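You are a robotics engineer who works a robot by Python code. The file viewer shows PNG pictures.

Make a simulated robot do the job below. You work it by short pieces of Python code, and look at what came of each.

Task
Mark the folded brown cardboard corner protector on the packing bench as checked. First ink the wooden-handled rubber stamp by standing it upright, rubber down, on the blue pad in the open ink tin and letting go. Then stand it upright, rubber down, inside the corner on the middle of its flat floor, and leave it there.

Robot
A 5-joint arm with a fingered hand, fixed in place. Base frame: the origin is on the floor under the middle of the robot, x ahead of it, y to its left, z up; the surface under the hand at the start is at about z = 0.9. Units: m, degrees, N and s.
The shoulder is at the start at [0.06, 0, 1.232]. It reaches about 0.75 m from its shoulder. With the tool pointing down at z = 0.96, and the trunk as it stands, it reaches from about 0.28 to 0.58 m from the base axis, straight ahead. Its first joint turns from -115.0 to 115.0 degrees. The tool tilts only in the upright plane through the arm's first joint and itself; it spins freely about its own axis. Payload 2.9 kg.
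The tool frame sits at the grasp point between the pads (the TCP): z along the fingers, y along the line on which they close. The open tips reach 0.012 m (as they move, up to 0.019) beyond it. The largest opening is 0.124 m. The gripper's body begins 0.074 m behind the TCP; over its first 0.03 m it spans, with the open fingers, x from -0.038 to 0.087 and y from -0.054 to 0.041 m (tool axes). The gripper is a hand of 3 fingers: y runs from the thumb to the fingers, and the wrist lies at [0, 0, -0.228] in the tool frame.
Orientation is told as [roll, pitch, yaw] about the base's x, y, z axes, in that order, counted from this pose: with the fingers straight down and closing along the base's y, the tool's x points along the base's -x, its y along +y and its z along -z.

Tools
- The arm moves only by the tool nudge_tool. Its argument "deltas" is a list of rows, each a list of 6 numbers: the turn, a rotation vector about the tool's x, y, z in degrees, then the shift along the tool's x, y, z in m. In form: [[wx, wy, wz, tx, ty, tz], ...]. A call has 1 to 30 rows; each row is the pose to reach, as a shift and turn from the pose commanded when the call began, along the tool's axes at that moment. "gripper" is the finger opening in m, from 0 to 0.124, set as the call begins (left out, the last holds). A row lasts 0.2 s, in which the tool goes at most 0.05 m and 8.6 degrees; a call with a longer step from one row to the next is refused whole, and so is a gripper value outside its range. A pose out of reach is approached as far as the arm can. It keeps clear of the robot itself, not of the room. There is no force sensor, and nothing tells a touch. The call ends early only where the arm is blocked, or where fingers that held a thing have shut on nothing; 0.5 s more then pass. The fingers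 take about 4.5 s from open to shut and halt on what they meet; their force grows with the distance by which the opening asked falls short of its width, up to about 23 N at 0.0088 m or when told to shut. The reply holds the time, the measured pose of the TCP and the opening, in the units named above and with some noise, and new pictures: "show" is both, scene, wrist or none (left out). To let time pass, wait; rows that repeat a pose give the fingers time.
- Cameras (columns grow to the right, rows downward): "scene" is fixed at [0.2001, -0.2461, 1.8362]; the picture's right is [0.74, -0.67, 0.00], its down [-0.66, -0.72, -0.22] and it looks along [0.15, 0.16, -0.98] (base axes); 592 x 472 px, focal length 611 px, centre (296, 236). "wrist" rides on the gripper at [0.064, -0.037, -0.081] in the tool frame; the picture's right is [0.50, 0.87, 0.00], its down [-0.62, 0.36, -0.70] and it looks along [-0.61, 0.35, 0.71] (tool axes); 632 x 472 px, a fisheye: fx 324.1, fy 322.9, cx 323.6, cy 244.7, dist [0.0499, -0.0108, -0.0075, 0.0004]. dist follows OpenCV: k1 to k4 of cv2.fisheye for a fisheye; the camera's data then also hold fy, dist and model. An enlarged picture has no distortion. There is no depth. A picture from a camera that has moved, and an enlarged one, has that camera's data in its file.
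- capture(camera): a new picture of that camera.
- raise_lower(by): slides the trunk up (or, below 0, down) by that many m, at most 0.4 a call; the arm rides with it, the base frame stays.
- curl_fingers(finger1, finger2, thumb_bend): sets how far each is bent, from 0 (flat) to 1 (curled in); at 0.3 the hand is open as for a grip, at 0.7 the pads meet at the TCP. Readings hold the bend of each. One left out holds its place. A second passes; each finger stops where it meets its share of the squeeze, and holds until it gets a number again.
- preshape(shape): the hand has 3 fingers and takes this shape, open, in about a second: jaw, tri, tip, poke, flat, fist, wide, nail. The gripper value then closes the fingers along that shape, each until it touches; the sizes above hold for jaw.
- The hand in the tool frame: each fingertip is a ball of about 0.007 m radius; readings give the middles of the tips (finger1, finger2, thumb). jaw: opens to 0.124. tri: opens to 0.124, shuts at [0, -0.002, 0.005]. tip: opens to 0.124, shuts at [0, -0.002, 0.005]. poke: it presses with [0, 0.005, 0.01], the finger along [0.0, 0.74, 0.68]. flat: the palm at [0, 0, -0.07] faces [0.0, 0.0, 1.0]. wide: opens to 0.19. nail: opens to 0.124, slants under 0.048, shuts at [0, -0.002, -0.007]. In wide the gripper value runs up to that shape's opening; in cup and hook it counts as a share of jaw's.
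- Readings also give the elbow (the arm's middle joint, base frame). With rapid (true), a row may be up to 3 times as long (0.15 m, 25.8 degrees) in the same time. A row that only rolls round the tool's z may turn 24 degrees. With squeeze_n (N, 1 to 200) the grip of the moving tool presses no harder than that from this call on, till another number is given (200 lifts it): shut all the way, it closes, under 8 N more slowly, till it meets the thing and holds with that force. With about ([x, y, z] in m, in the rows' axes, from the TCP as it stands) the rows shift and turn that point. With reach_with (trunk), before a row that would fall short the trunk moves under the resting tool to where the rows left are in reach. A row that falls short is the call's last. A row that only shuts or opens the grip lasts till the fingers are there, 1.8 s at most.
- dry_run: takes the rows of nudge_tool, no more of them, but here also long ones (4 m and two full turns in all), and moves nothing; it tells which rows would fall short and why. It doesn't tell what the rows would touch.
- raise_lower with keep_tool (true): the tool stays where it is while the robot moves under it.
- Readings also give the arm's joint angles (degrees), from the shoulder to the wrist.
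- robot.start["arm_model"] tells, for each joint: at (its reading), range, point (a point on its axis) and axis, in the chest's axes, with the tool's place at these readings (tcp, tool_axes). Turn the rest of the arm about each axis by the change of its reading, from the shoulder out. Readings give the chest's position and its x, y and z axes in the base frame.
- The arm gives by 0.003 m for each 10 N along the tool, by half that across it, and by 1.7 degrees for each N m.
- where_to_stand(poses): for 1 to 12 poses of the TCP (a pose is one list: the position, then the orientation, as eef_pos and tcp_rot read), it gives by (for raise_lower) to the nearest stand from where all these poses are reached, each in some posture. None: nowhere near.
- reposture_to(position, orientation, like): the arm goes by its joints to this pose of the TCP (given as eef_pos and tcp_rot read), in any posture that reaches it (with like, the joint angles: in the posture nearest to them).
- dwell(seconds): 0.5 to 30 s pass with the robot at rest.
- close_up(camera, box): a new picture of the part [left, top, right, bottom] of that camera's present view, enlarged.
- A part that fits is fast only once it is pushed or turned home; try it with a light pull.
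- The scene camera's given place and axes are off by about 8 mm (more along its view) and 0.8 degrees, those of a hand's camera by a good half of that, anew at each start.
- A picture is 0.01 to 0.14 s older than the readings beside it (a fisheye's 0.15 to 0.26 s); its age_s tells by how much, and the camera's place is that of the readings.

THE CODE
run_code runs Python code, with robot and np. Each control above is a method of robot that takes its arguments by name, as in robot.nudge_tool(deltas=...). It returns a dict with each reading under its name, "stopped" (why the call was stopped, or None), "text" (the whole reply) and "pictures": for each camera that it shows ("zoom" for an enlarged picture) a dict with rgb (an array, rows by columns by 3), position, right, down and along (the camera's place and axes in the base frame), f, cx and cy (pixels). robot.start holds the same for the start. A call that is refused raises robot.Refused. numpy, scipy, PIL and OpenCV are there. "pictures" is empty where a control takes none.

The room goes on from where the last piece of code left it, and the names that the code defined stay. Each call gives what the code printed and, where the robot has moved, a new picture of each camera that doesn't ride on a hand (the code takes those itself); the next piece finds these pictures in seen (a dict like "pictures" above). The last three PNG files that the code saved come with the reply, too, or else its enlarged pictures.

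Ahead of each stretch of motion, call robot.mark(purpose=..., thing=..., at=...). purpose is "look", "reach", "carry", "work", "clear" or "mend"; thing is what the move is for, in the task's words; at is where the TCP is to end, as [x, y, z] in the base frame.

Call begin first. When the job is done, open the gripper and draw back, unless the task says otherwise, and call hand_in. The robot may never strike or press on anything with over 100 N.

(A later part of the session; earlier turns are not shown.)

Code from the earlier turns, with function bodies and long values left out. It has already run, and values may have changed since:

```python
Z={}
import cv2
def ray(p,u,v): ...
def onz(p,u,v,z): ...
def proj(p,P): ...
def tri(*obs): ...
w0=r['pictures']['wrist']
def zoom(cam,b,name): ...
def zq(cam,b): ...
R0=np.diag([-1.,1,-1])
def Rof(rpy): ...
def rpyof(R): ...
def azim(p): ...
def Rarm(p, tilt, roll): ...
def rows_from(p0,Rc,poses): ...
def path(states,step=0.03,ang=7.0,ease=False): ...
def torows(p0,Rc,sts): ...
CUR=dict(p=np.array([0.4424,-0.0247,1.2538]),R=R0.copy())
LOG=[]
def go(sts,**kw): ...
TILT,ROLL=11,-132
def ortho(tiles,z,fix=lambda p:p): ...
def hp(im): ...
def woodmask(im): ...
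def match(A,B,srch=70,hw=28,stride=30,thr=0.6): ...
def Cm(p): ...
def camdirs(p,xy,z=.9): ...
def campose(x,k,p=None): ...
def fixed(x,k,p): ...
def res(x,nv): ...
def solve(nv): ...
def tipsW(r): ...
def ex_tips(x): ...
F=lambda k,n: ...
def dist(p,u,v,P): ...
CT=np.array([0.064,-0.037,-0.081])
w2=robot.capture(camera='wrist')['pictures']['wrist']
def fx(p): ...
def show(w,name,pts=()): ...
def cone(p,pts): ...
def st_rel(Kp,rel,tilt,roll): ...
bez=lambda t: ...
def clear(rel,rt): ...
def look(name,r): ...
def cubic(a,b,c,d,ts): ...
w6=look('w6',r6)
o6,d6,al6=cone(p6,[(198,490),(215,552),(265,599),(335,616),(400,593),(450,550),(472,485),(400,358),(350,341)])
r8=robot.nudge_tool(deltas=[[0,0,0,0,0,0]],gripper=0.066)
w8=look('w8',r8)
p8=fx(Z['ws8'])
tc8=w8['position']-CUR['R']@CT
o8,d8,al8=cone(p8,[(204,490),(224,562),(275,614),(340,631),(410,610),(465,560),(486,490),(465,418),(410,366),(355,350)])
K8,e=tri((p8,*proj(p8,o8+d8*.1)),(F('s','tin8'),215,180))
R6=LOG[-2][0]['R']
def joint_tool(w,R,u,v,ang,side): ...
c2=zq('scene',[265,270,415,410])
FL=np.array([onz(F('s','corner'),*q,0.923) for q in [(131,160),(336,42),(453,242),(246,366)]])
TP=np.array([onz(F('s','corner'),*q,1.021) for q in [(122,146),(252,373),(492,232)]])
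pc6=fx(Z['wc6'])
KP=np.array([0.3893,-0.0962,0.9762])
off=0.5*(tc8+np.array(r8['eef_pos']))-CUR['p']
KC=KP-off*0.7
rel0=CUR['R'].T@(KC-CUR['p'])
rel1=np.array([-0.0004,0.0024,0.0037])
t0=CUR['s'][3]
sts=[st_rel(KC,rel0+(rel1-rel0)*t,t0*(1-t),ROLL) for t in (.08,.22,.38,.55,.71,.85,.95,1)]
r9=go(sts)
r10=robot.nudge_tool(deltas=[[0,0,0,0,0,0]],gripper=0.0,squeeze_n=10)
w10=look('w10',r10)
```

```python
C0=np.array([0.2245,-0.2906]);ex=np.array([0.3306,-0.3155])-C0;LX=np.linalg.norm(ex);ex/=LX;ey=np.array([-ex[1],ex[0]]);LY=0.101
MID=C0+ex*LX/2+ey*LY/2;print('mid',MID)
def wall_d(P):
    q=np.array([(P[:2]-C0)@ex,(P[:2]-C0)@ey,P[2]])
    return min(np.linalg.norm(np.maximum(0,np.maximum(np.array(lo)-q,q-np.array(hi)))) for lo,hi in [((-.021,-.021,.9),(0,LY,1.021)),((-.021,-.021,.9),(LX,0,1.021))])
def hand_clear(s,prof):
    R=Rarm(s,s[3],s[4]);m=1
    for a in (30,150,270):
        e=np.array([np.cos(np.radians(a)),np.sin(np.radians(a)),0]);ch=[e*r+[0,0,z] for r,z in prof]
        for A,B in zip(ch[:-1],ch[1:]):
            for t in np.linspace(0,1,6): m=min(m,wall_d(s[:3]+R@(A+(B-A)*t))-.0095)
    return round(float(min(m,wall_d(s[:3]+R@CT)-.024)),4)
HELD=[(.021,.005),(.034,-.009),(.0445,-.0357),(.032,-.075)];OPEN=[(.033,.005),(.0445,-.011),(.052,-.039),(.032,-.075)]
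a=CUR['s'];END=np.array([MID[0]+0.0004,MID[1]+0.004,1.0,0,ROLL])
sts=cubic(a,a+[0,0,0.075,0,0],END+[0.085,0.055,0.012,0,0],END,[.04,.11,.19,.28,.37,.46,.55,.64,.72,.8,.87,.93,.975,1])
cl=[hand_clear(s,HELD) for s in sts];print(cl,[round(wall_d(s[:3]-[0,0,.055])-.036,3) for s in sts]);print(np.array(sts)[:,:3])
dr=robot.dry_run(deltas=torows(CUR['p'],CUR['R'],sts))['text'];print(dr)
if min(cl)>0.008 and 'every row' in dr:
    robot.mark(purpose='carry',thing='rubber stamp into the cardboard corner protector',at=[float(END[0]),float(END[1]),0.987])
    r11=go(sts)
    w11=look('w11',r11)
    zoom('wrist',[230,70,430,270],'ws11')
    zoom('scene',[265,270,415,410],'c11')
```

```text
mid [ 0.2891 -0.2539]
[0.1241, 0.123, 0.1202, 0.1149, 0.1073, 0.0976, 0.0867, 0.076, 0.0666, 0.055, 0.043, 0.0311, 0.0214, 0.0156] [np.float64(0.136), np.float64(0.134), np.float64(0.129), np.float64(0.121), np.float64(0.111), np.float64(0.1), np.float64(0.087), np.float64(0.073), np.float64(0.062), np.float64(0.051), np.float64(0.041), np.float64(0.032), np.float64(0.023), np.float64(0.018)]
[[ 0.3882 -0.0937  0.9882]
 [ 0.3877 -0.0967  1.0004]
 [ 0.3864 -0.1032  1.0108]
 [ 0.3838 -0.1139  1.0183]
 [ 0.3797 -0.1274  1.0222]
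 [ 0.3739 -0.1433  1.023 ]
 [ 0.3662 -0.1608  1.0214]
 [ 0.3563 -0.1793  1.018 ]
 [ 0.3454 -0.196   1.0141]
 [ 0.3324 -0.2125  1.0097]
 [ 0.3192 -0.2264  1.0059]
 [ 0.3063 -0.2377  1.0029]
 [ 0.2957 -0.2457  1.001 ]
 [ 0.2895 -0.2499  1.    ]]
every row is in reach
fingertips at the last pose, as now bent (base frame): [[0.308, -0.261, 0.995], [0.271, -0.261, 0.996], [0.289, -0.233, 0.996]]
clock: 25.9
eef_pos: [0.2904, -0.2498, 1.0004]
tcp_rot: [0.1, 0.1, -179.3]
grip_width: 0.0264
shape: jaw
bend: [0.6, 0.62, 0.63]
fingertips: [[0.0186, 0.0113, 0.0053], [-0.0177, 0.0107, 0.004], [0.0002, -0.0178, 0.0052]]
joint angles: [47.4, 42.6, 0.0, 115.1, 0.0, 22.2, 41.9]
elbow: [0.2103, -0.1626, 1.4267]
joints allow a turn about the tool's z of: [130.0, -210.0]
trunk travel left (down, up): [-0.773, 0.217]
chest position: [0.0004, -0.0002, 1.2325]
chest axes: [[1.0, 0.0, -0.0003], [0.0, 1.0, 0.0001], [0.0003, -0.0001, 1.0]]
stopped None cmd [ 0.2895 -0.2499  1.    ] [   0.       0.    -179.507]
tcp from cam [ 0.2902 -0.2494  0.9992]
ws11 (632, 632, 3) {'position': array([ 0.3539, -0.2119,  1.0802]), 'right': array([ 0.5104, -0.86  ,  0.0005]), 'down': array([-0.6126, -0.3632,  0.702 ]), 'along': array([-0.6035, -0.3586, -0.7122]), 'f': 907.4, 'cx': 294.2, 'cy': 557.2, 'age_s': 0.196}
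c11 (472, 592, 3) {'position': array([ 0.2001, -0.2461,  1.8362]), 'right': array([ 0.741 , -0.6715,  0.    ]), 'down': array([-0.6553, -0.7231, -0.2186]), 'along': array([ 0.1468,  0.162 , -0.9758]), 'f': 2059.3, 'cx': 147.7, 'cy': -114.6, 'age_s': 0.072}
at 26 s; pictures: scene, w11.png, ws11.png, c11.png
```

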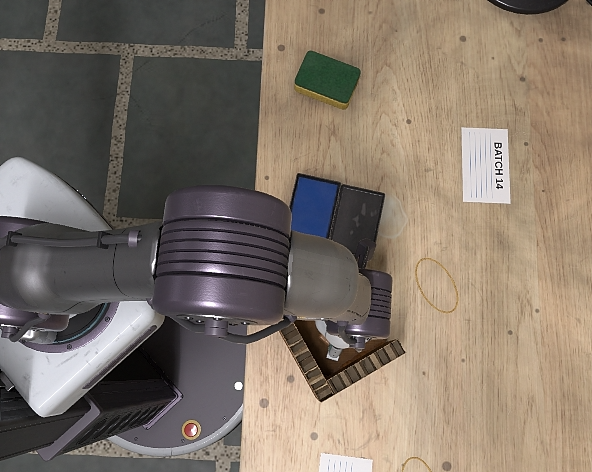

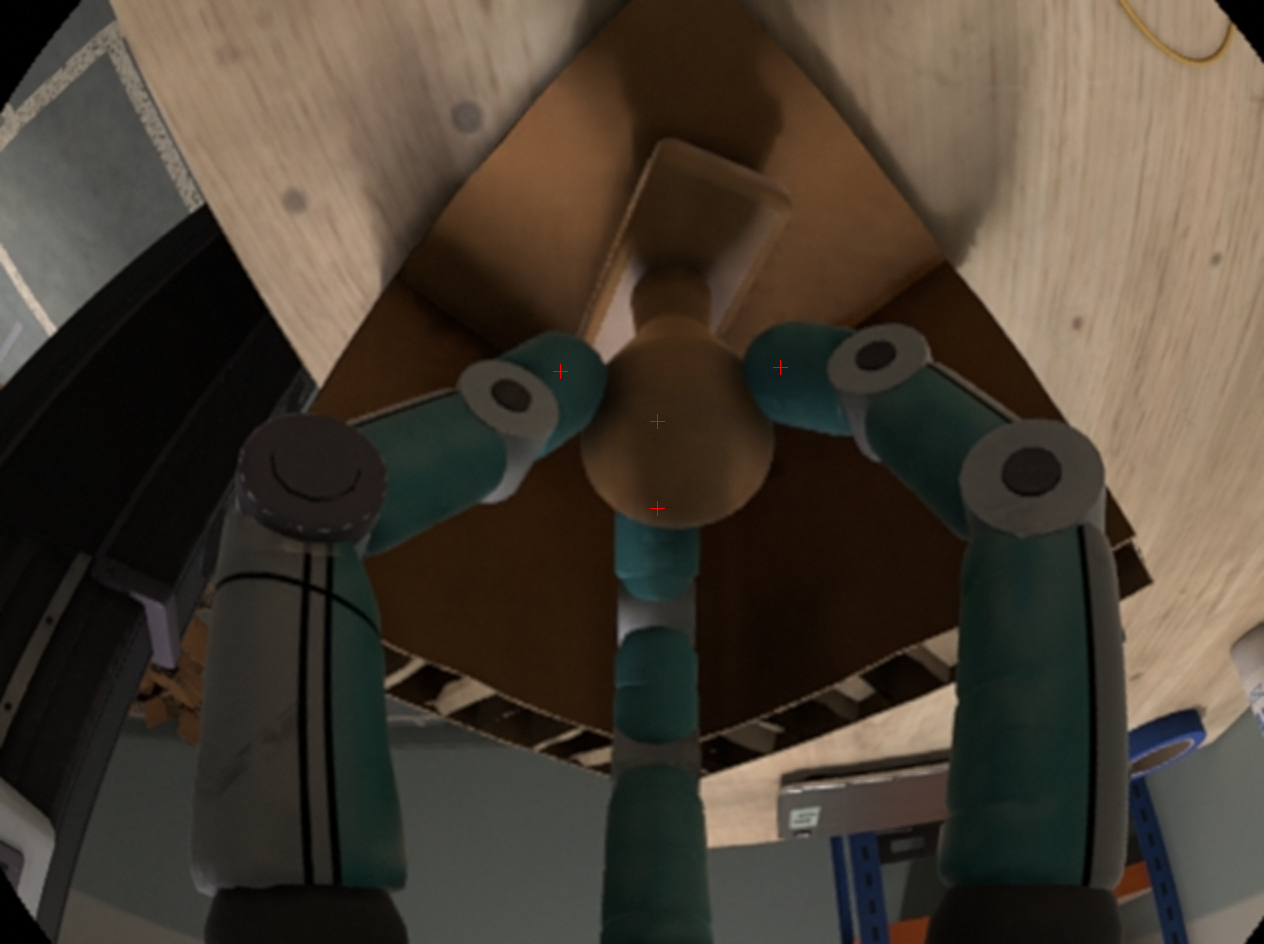

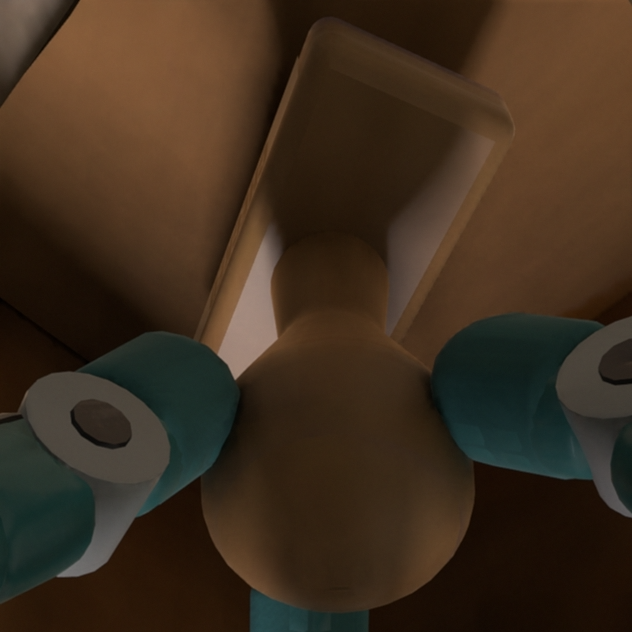

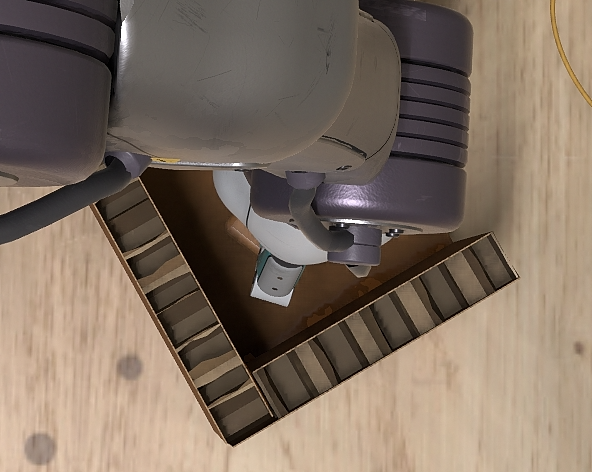

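```python
W11=fx(w11);W10=fx(w10);p11=fx(Z['ws11'])
A=tri((W11,398/2,277/2),(W10,456/2,634/2),(pc6,108,248));B=tri((W11,947/2,260/2),(W10,757/2,715/2),(F('s','corner'),453,242));print(A,B,(A[0]+B[0])/2)
a_,b_=onz(W11,199,138.5,.9235),onz(W11,473.5,130,.9235);print(a_,b_,(a_+b_)/2,np.linalg.norm(a_-b_),np.linalg.norm(TP[0]-TP[2]))
print('neck',onz(p11,330,288,.952),'on pad',onz(fx(Z['ws10']),329,285,.932))
o_,d_,al_=cone(p11,[(201,480),(220,550),(270,597),(337,612),(405,592),(455,545),(474,480),(455,405),(222,402)]);print('knob',o_+d_*.0159/np.sin(al_),o_+d_*(.9955-o_[2])/d_[2])
print('pad z',tri((W10,645/2,9/2),(F('s','tin'),115,75),(F(1,'wt1'),104,184)),tri((fx(Z['ws9']),34,373),(F('s','tin'),63,312)))
b=CUR['s']+[0,0,-0.013,0,0];print(hand_clear(b,HELD),hand_clear(b,OPEN))
```

```text
(array([ 0.247 , -0.1938,  0.9224]), [0.0005958724941298157, 0.000770876890705257, 0.0009418827624251403]) (array([ 0.3309, -0.315 ,  0.9253]), [0.0007142162594580281, 0.0006817047661039284, 0.00023488537573874155]) [ 0.2889 -0.2544  0.9239]
[ 0.2483 -0.194   0.9235] [ 0.33   -0.3164  0.9235] [ 0.2892 -0.2552  0.9235] 0.14707026079357277 0.14896478861367207
neck [ 0.2906 -0.2533  0.952 ] on pad [ 0.3915 -0.0974  0.932 ]
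knob [ 0.2901 -0.2533  0.9954] [ 0.2902 -0.2533  0.9955]
pad z (array([ 0.4128, -0.0396,  0.9163]), [0.002375975844943117, 0.001760872664607089, 0.0008397723552490632]) (array([ 0.3309, -0.0963,  0.9159]), [0.0005626109177565926, 0.0005626109177565853])
0.0124 0.0076
at 26 s; pictures: none, as the robot has not moved
```

```python
a=CUR['s'];b=a+[-0.0007,-0.0007,-0.0133,0,0]
robot.mark(purpose='carry',thing='rubber stamp onto the middle of the corner\'s floor',at=[float(x) for x in b[:3]])
r12=go([a+(b-a)*t for t in (.35,.68,.9,1)])
w12=look('w12',r12)
zoom('wrist',[230,70,430,270],'ws12')
```

```text
clock: 27.3
eef_pos: [0.2892, -0.2503, 0.9883]
tcp_rot: [0.0, -0.1, -179.8]
grip_width: 0.0261
shape: jaw
bend: [0.6, 0.62, 0.63]
fingertips: [[0.0186, 0.0113, 0.0053], [-0.0173, 0.01, 0.0042], [0.0002, -0.0178, 0.0052]]
joint angles: [47.6, 44.9, 0.0, 114.9, 0.0, 20.2, 42.2]
elbow: [0.2186, -0.1719, 1.4197]
joints allow a turn about the tool's z of: [130.0, -210.0]
trunk travel left (down, up): [-0.773, 0.217]
chest position: [0.0004, -0.0003, 1.2325]
chest axes: [[1.0, 0.0, -0.0003], [0.0, 1.0, 0.0001], [0.0003, -0.0001, 1.0]]
stopped None cmd [ 0.2888 -0.2506  0.9867] [   0.       0.    -179.674]
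tcp from cam [ 0.2908 -0.252   0.9877]
ws12 (632, 632, 3) {'position': array([ 0.3546, -0.2146,  1.0687]), 'right': array([ 0.5016, -0.8651, -0.0007]), 'down': array([-0.6163, -0.3579,  0.7015]), 'along': array([-0.6072, -0.3514, -0.7127]), 'f': 907.4, 'cx': 294.2, 'cy': 557.2, 'age_s': 0.213}
at 27 s; pictures: scene, w12.png, ws12.png
```

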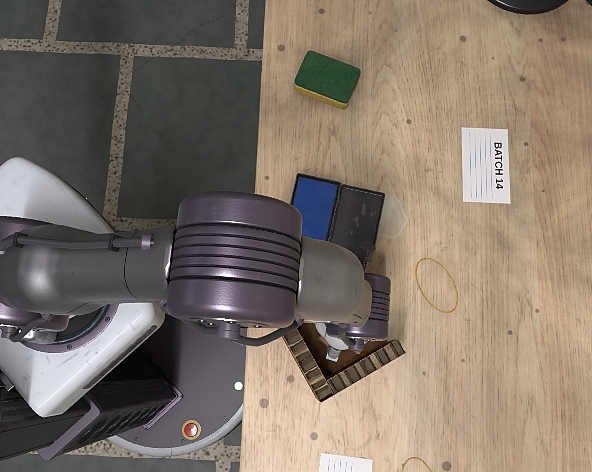

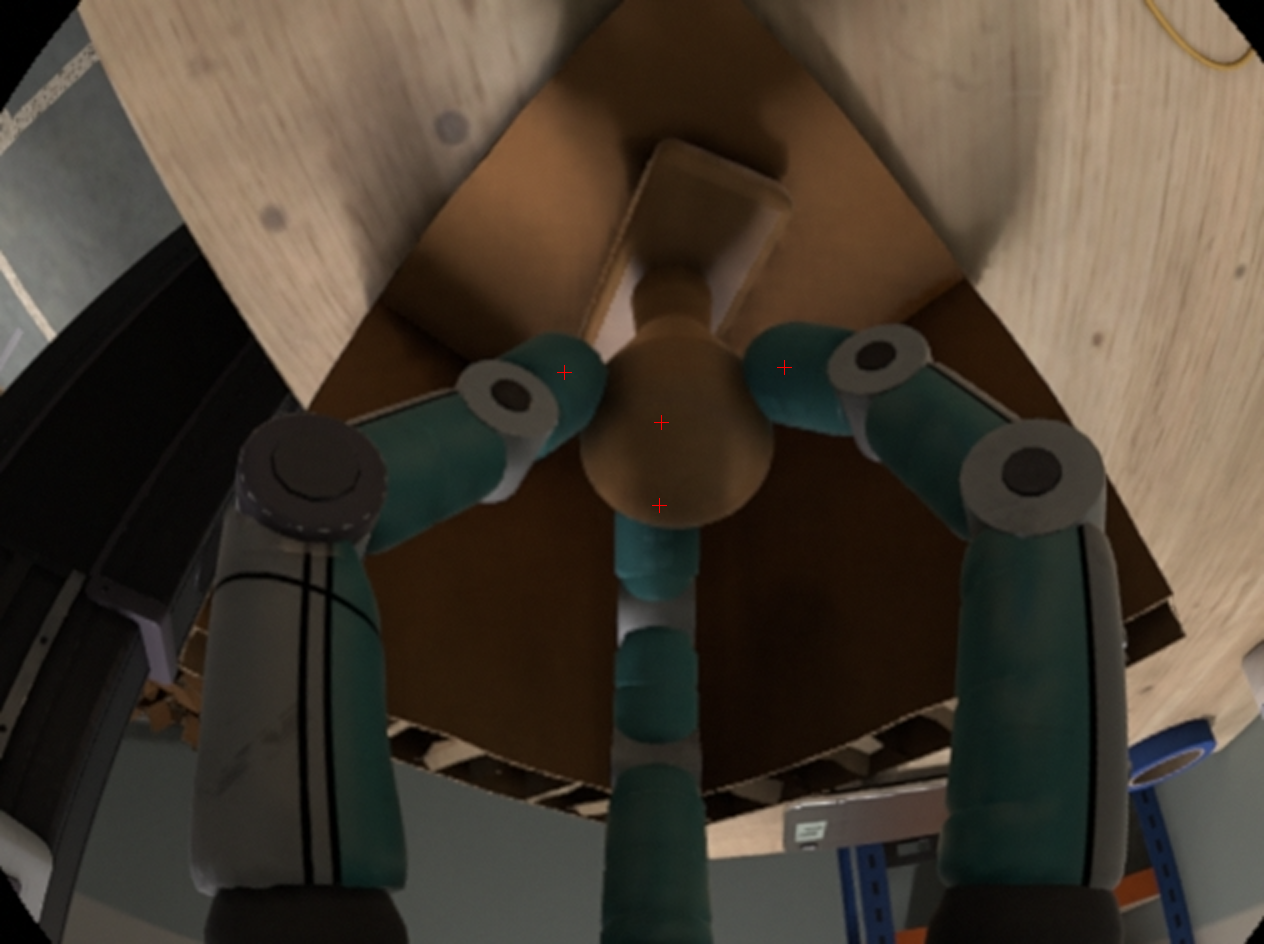

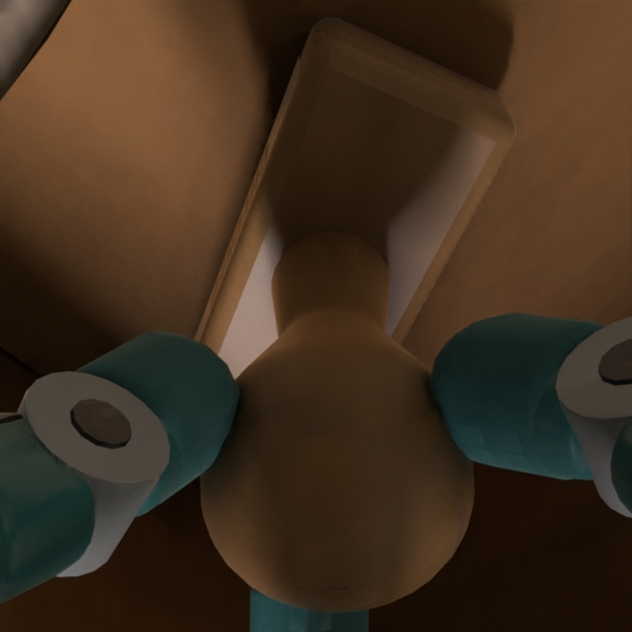

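```python
def shift(a,b):
    g=lambda p:cv2.GaussianBlur(cv2.cvtColor(p['rgb'],cv2.COLOR_RGB2GRAY).astype(np.float32),(0,0),1)
    A,B=g(a),g(b);out=[]
    for x,y,h in [(490,140,24),(250,345,24),(337,600,18)]:
        c=cv2.matchTemplate(B[y-h-12:y+h+12,x-h-12:x+h+12],A[y-h:y+h,x-h:x+h],cv2.TM_CCOEFF_NORMED);_,m,_,l=cv2.minMaxLoc(c);out.append((l[0]-12,l[1]-12))
    return np.array(out)
sh=shift(Z['ws11'],zq('wrist',[230,70,430,270]));print(sh)
if np.abs(sh).max()<2:
    r13=go([CUR['s']+[0,0,-0.002,0,0]])
    w13=look('w13',r13)
    print(shift(Z['ws11'],zoom('wrist',[230,70,430,270],'ws13')))
```

```text
[[ 0 -1]
 [ 0  0]
 [ 0  0]]
clock: 28.0
eef_pos: [0.2895, -0.2515, 0.986]
tcp_rot: [0.0, -0.1, -179.8]
grip_width: 0.0265
shape: jaw
bend: [0.61, 0.62, 0.63]
fingertips: [[0.0186, 0.0113, 0.0053], [-0.0173, 0.01, 0.0042], [0.0002, -0.0178, 0.0052]]
joint angles: [47.6, 45.2, 0.0, 114.9, 0.0, 19.9, 42.2]
elbow: [0.2154, -0.1717, 1.4183]
joints allow a turn about the tool's z of: [130.0, -210.0]
trunk travel left (down, up): [-0.773, 0.217]
chest position: [0.0001, -0.0001, 1.2326]
chest axes: [[1.0, 0.0, 0.0], [0.0, 1.0, 0.0], [0.0, 0.0, 1.0]]
stopped None cmd [ 0.2888 -0.2506  0.9847] [   0.       0.    -179.674]
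tcp from cam [ 0.2889 -0.252   0.9862]
ws13 (632, 632, 3) {'position': array([ 0.3527, -0.2146,  1.0672]), 'right': array([ 0.5032, -0.8642,  0.0009]), 'down': array([-0.6158, -0.3578,  0.702 ]), 'along': array([-0.6063, -0.3538, -0.7122]), 'f': 907.4, 'cx': 294.2, 'cy': 557.2, 'age_s': 0.196}
[[ 0 -1]
 [ 1  1]
 [ 0  4]]
at 28 s; pictures: scene, w13.png, ws13.png
```

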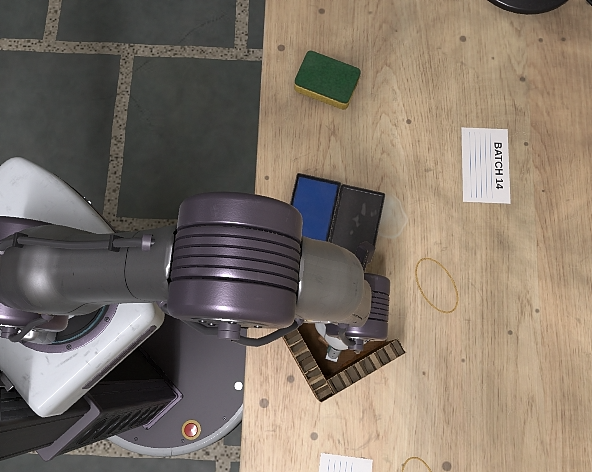

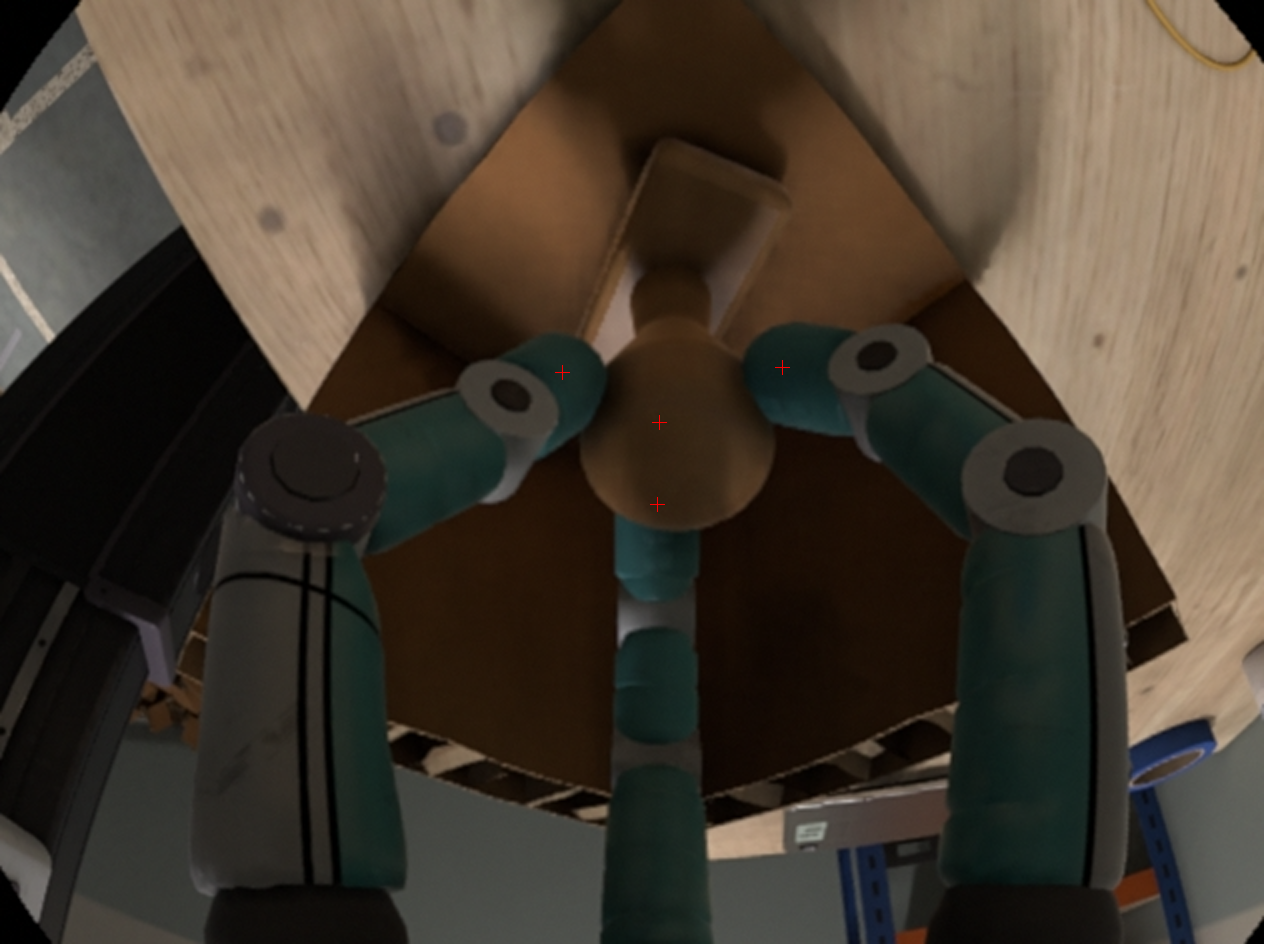

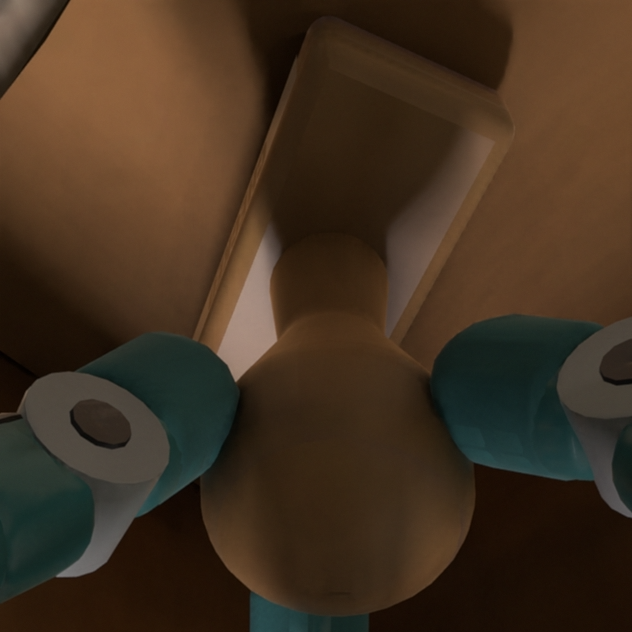

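```python
robot.mark(purpose='clear',thing='rubber stamp in the corner protector',at=[float(x) for x in CUR['p']])
r14=robot.nudge_tool(deltas=[[0,0,0,0,0,0]],gripper=0.052);print(r14['text'])
w14=look('w14',r14)
zoom('scene',[265,270,415,410],'c14')
```

```text
clock: 29.2
eef_pos: [0.2892, -0.2504, 0.9854]
tcp_rot: [0.0, -0.1, -179.8]
grip_width: 0.0527
shape: jaw
bend: [0.53, 0.53, 0.53]
fingertips: [[0.0295, 0.0159, 0.0056], [-0.0278, 0.0158, 0.0053], [0.0002, -0.0328, 0.0053]]
joint angles: [47.6, 45.3, 0.0, 114.9, 0.0, 19.8, 42.2]
elbow: [0.2188, -0.1683, 1.4164]
joints allow a turn about the tool's z of: [130.0, -210.0]
trunk travel left (down, up): [-0.773, 0.217]
chest position: [0.0004, -0.0002, 1.2325]
chest axes: [[1.0, 0.0, -0.0002], [0.0, 1.0, 0.0001], [0.0002, -0.0001, 1.0]]
tcp from cam [ 0.2901 -0.2501  0.9852]
c14 (472, 592, 3) {'position': array([ 0.2001, -0.2461,  1.8362]), 'right': array([ 0.741 , -0.6715,  0.    ]), 'down': array([-0.6553, -0.7231, -0.2186]), 'along': array([ 0.1468,  0.162 , -0.9758]), 'f': 2059.3, 'cx': 147.7, 'cy': -114.6, 'age_s': 0.106}
at 29 s; pictures: scene, w14.png, c14.png
```

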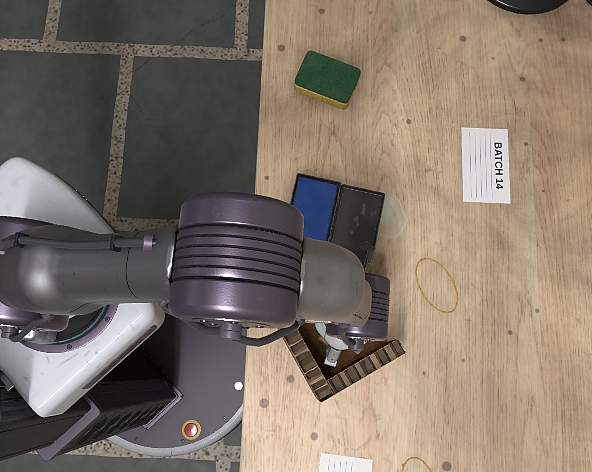

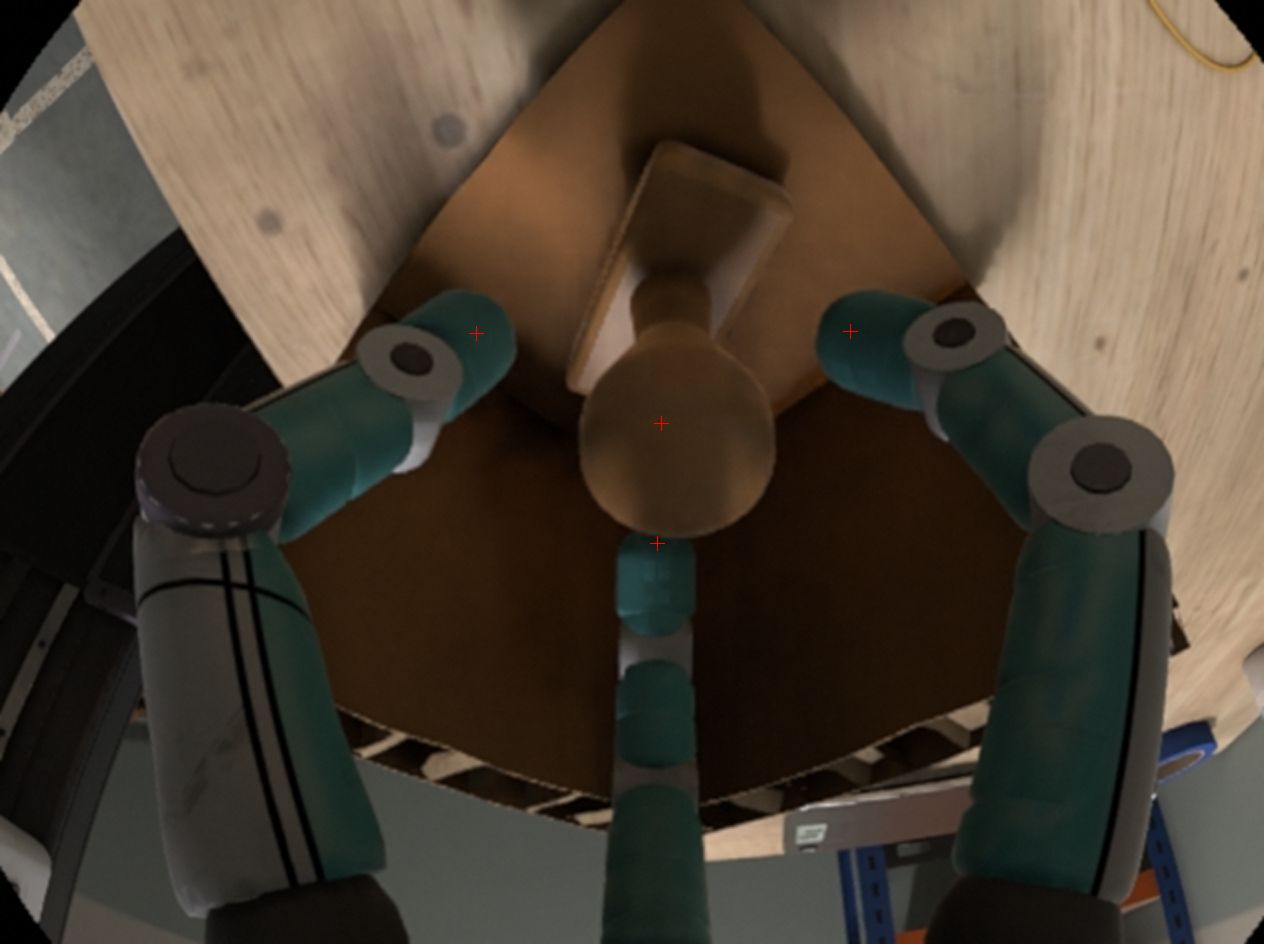

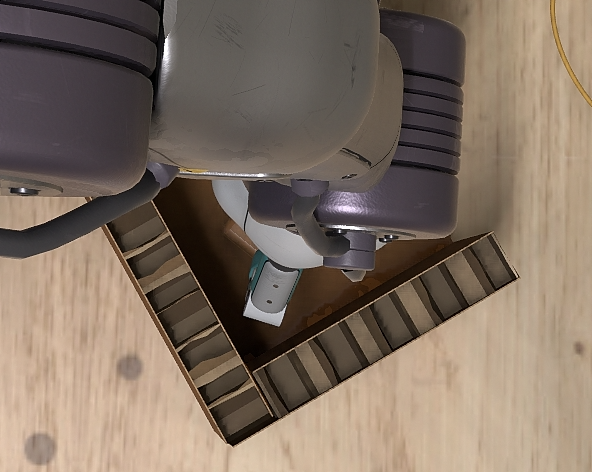

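```python
a=CUR['s'];END=np.array([0.365,-0.145,1.14,0,ROLL])
robot.mark(purpose='clear',thing='rubber stamp in the corner protector',at=[float(x) for x in END[:3]])
r15=go([a+[0,0,dz,0,0] for dz in (.008,.022,.042,.065)])
if r15['stopped'] is None:
    a=CUR['s']
    r16=go(cubic(a,a+[0.005,0.005,0.05,0,0],END+[-.03,-.05,-.01,0,0],END,[.12,.26,.41,.56,.7,.83,.94,1]),gripper=0.1)
w16=robot.capture(camera='wrist')['pictures']['wrist'];show(w16,'w16')
zoom('scene',[265,270,415,410],'c16')
u=proj(fx(w16),[*MID,0.95]);print(u)
zoom('wrist',[int(u[0]-75),int(u[1]-75),int(u[0]+75),int(u[1]+75)],'ws16')
```

```text
clock: 30.6
eef_pos: [0.2885, -0.2499, 1.0504]
tcp_rot: [0.0, -0.1, -179.8]
grip_width: 0.0523
shape: jaw
bend: [0.53, 0.53, 0.53]
fingertips: [[0.0277, 0.0158, 0.0044], [-0.0278, 0.0158, 0.0053], [0.0002, -0.0328, 0.0053]]
joint angles: [47.7, 34.5, 0.0, 114.4, 0.0, 31.1, 42.1]
elbow: [0.1926, -0.1447, 1.4571]
joints allow a turn about the tool's z of: [130.0, -210.0]
trunk travel left (down, up): [-0.773, 0.217]
chest position: [0.0003, -0.0001, 1.2325]
chest axes: [[1.0, 0.0, -0.0002], [0.0, 1.0, 0.0], [0.0002, 0.0, 1.0]]
stopped None cmd [ 0.2888 -0.2506  1.0497] [   0.       0.    -179.674]
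clock: 32.9
eef_pos: [0.366, -0.144, 1.1408]
tcp_rot: [0.0, 0.0, -157.6]
grip_width: 0.0959
shape: jaw
bend: [0.38, 0.38, 0.4]
fingertips: [[0.0497, 0.0287, 0.0044], [-0.0494, 0.028, 0.0048], [0.0001, -0.0556, 0.0053]]
joint angles: [25.4, 22.9, 0.0, 107.8, 0.0, 49.3, 42.3]
elbow: [0.1921, -0.0605, 1.4887]
joints allow a turn about the tool's z of: [130.0, -210.0]
trunk travel left (down, up): [-0.773, 0.217]
chest position: [0.0006, 0.0016, 1.2322]
chest axes: [[1.0, 0.0, -0.0003], [0.0, 1.0, -0.0005], [0.0003, 0.0005, 1.0]]
stopped None cmd [ 0.365 -0.145  1.14 ] [   0.        0.     -157.5027]
c16 (472, 592, 3) {'position': array([ 0.2001, -0.2461,  1.8362]), 'right': array([ 0.741 , -0.6715,  0.    ]), 'down': array([-0.6553, -0.7231, -0.2186]), 'along': array([ 0.1468,  0.162 , -0.9758]), 'f': 2059.3, 'cx': 147.7, 'cy': -114.6, 'age_s': 0.074}
[333.5181 196.7822]
ws16 (632, 632, 3) {'position': array([ 0.41  , -0.0851,  1.2206]), 'right': array([ 0.7904, -0.6125, -0.0001]), 'down': array([-0.4361, -0.5628,  0.7023]), 'along': array([-0.4303, -0.555 , -0.7119]), 'f': 1286.0, 'cx': 275.0, 'cy': 525.0, 'age_s': 0.197}
at 33 s; pictures: scene, w16.png, c16.png, ws16.png
```

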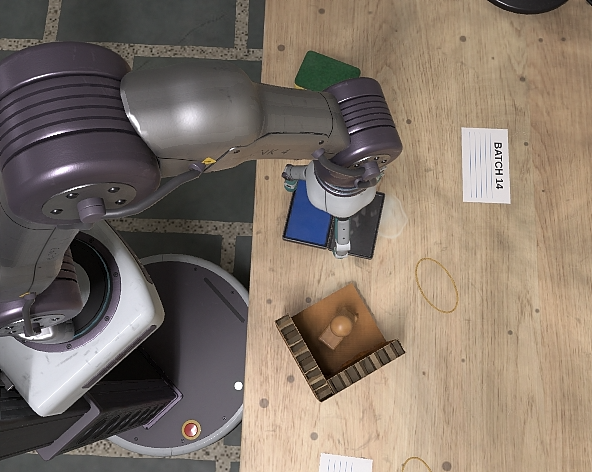

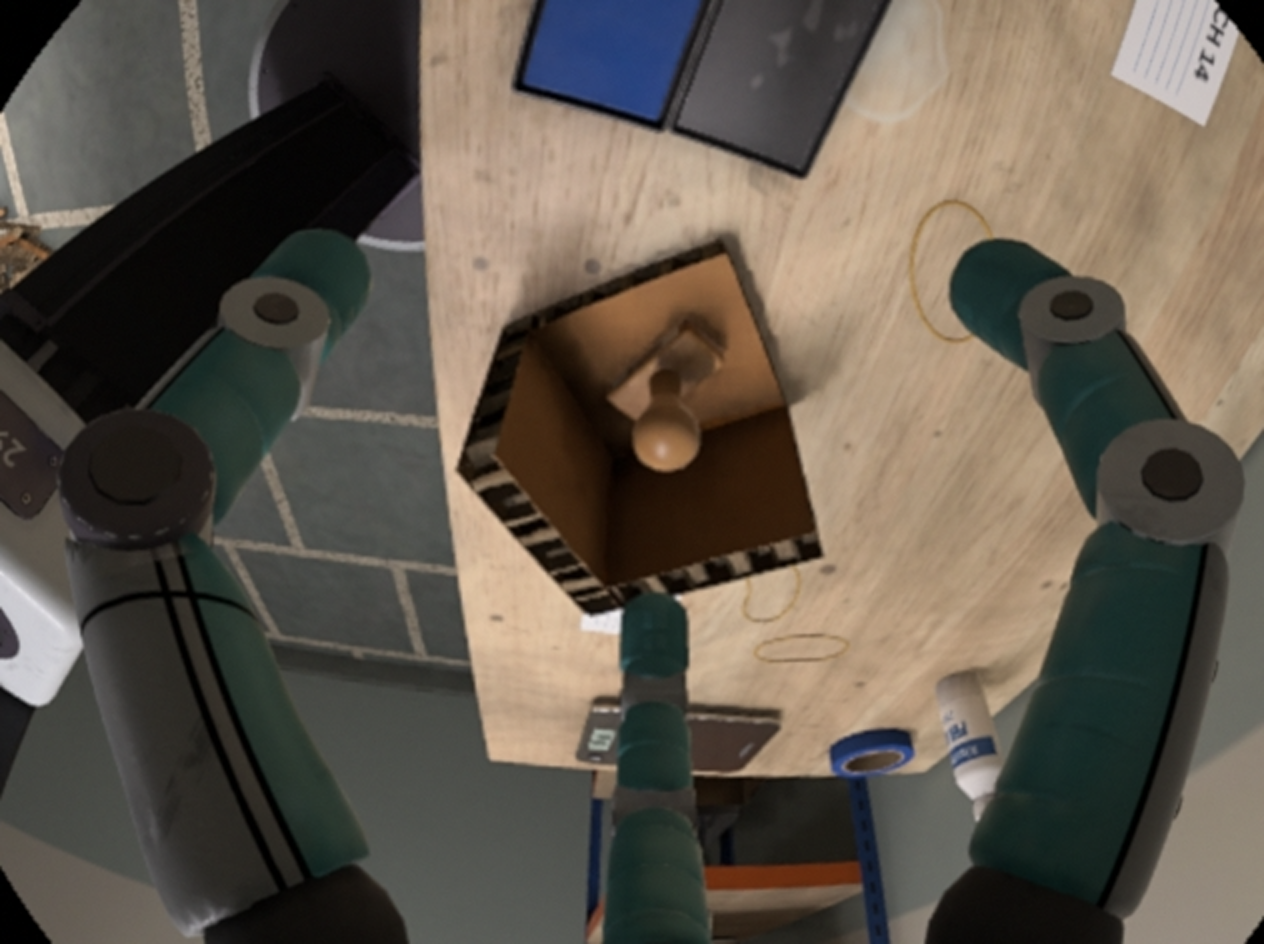

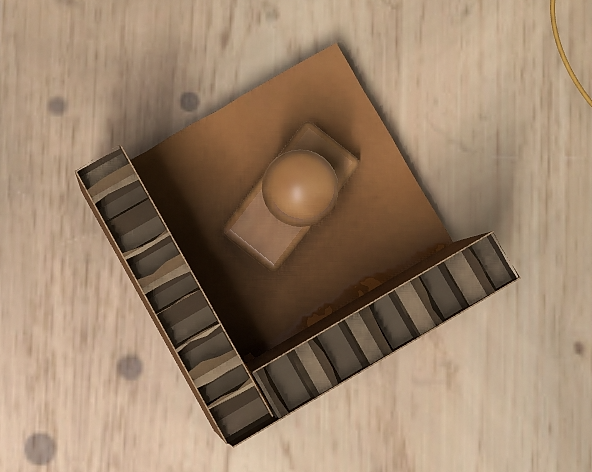

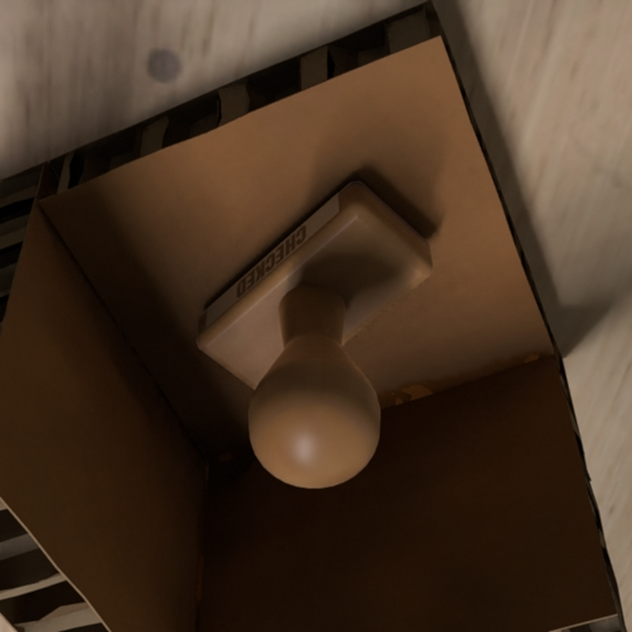

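```python
q=fx(Z['ws16'])
fl=np.array([onz(q,*u,.923) for u in [(39,201),(441,36),(556,354),(208,468)]]);print(fl,fl.mean(0))
Kf,e=tri((q,314,423),(F('s','c16'),301,187));print('knob',Kf,e,'neck',onz(q,314,312,.939),'block',onz(F('s','c16'),292,196,.937))
print('offset mm',1000*np.linalg.norm(Kf[:2]-fl.mean(0)[:2]),1000*np.linalg.norm(Kf[:2]-MID))
```

```text
[[ 0.2453 -0.193   0.923 ]
 [ 0.3521 -0.2187  0.923 ]
 [ 0.3282 -0.3183  0.923 ]
 [ 0.2201 -0.2926  0.923 ]] [ 0.2864 -0.2556  0.923 ]
knob [ 0.2908 -0.2516  0.9887] [0.0007495917468347065, 0.0007495917468346499] neck [ 0.2882 -0.255   0.939 ] block [ 0.2917 -0.2524  0.937 ]
offset mm 5.92175681108756 2.828128470512538
at 33 s; pictures: none, as the robot has not moved
```

Request:
hand_in()

```text
Handed in.
```

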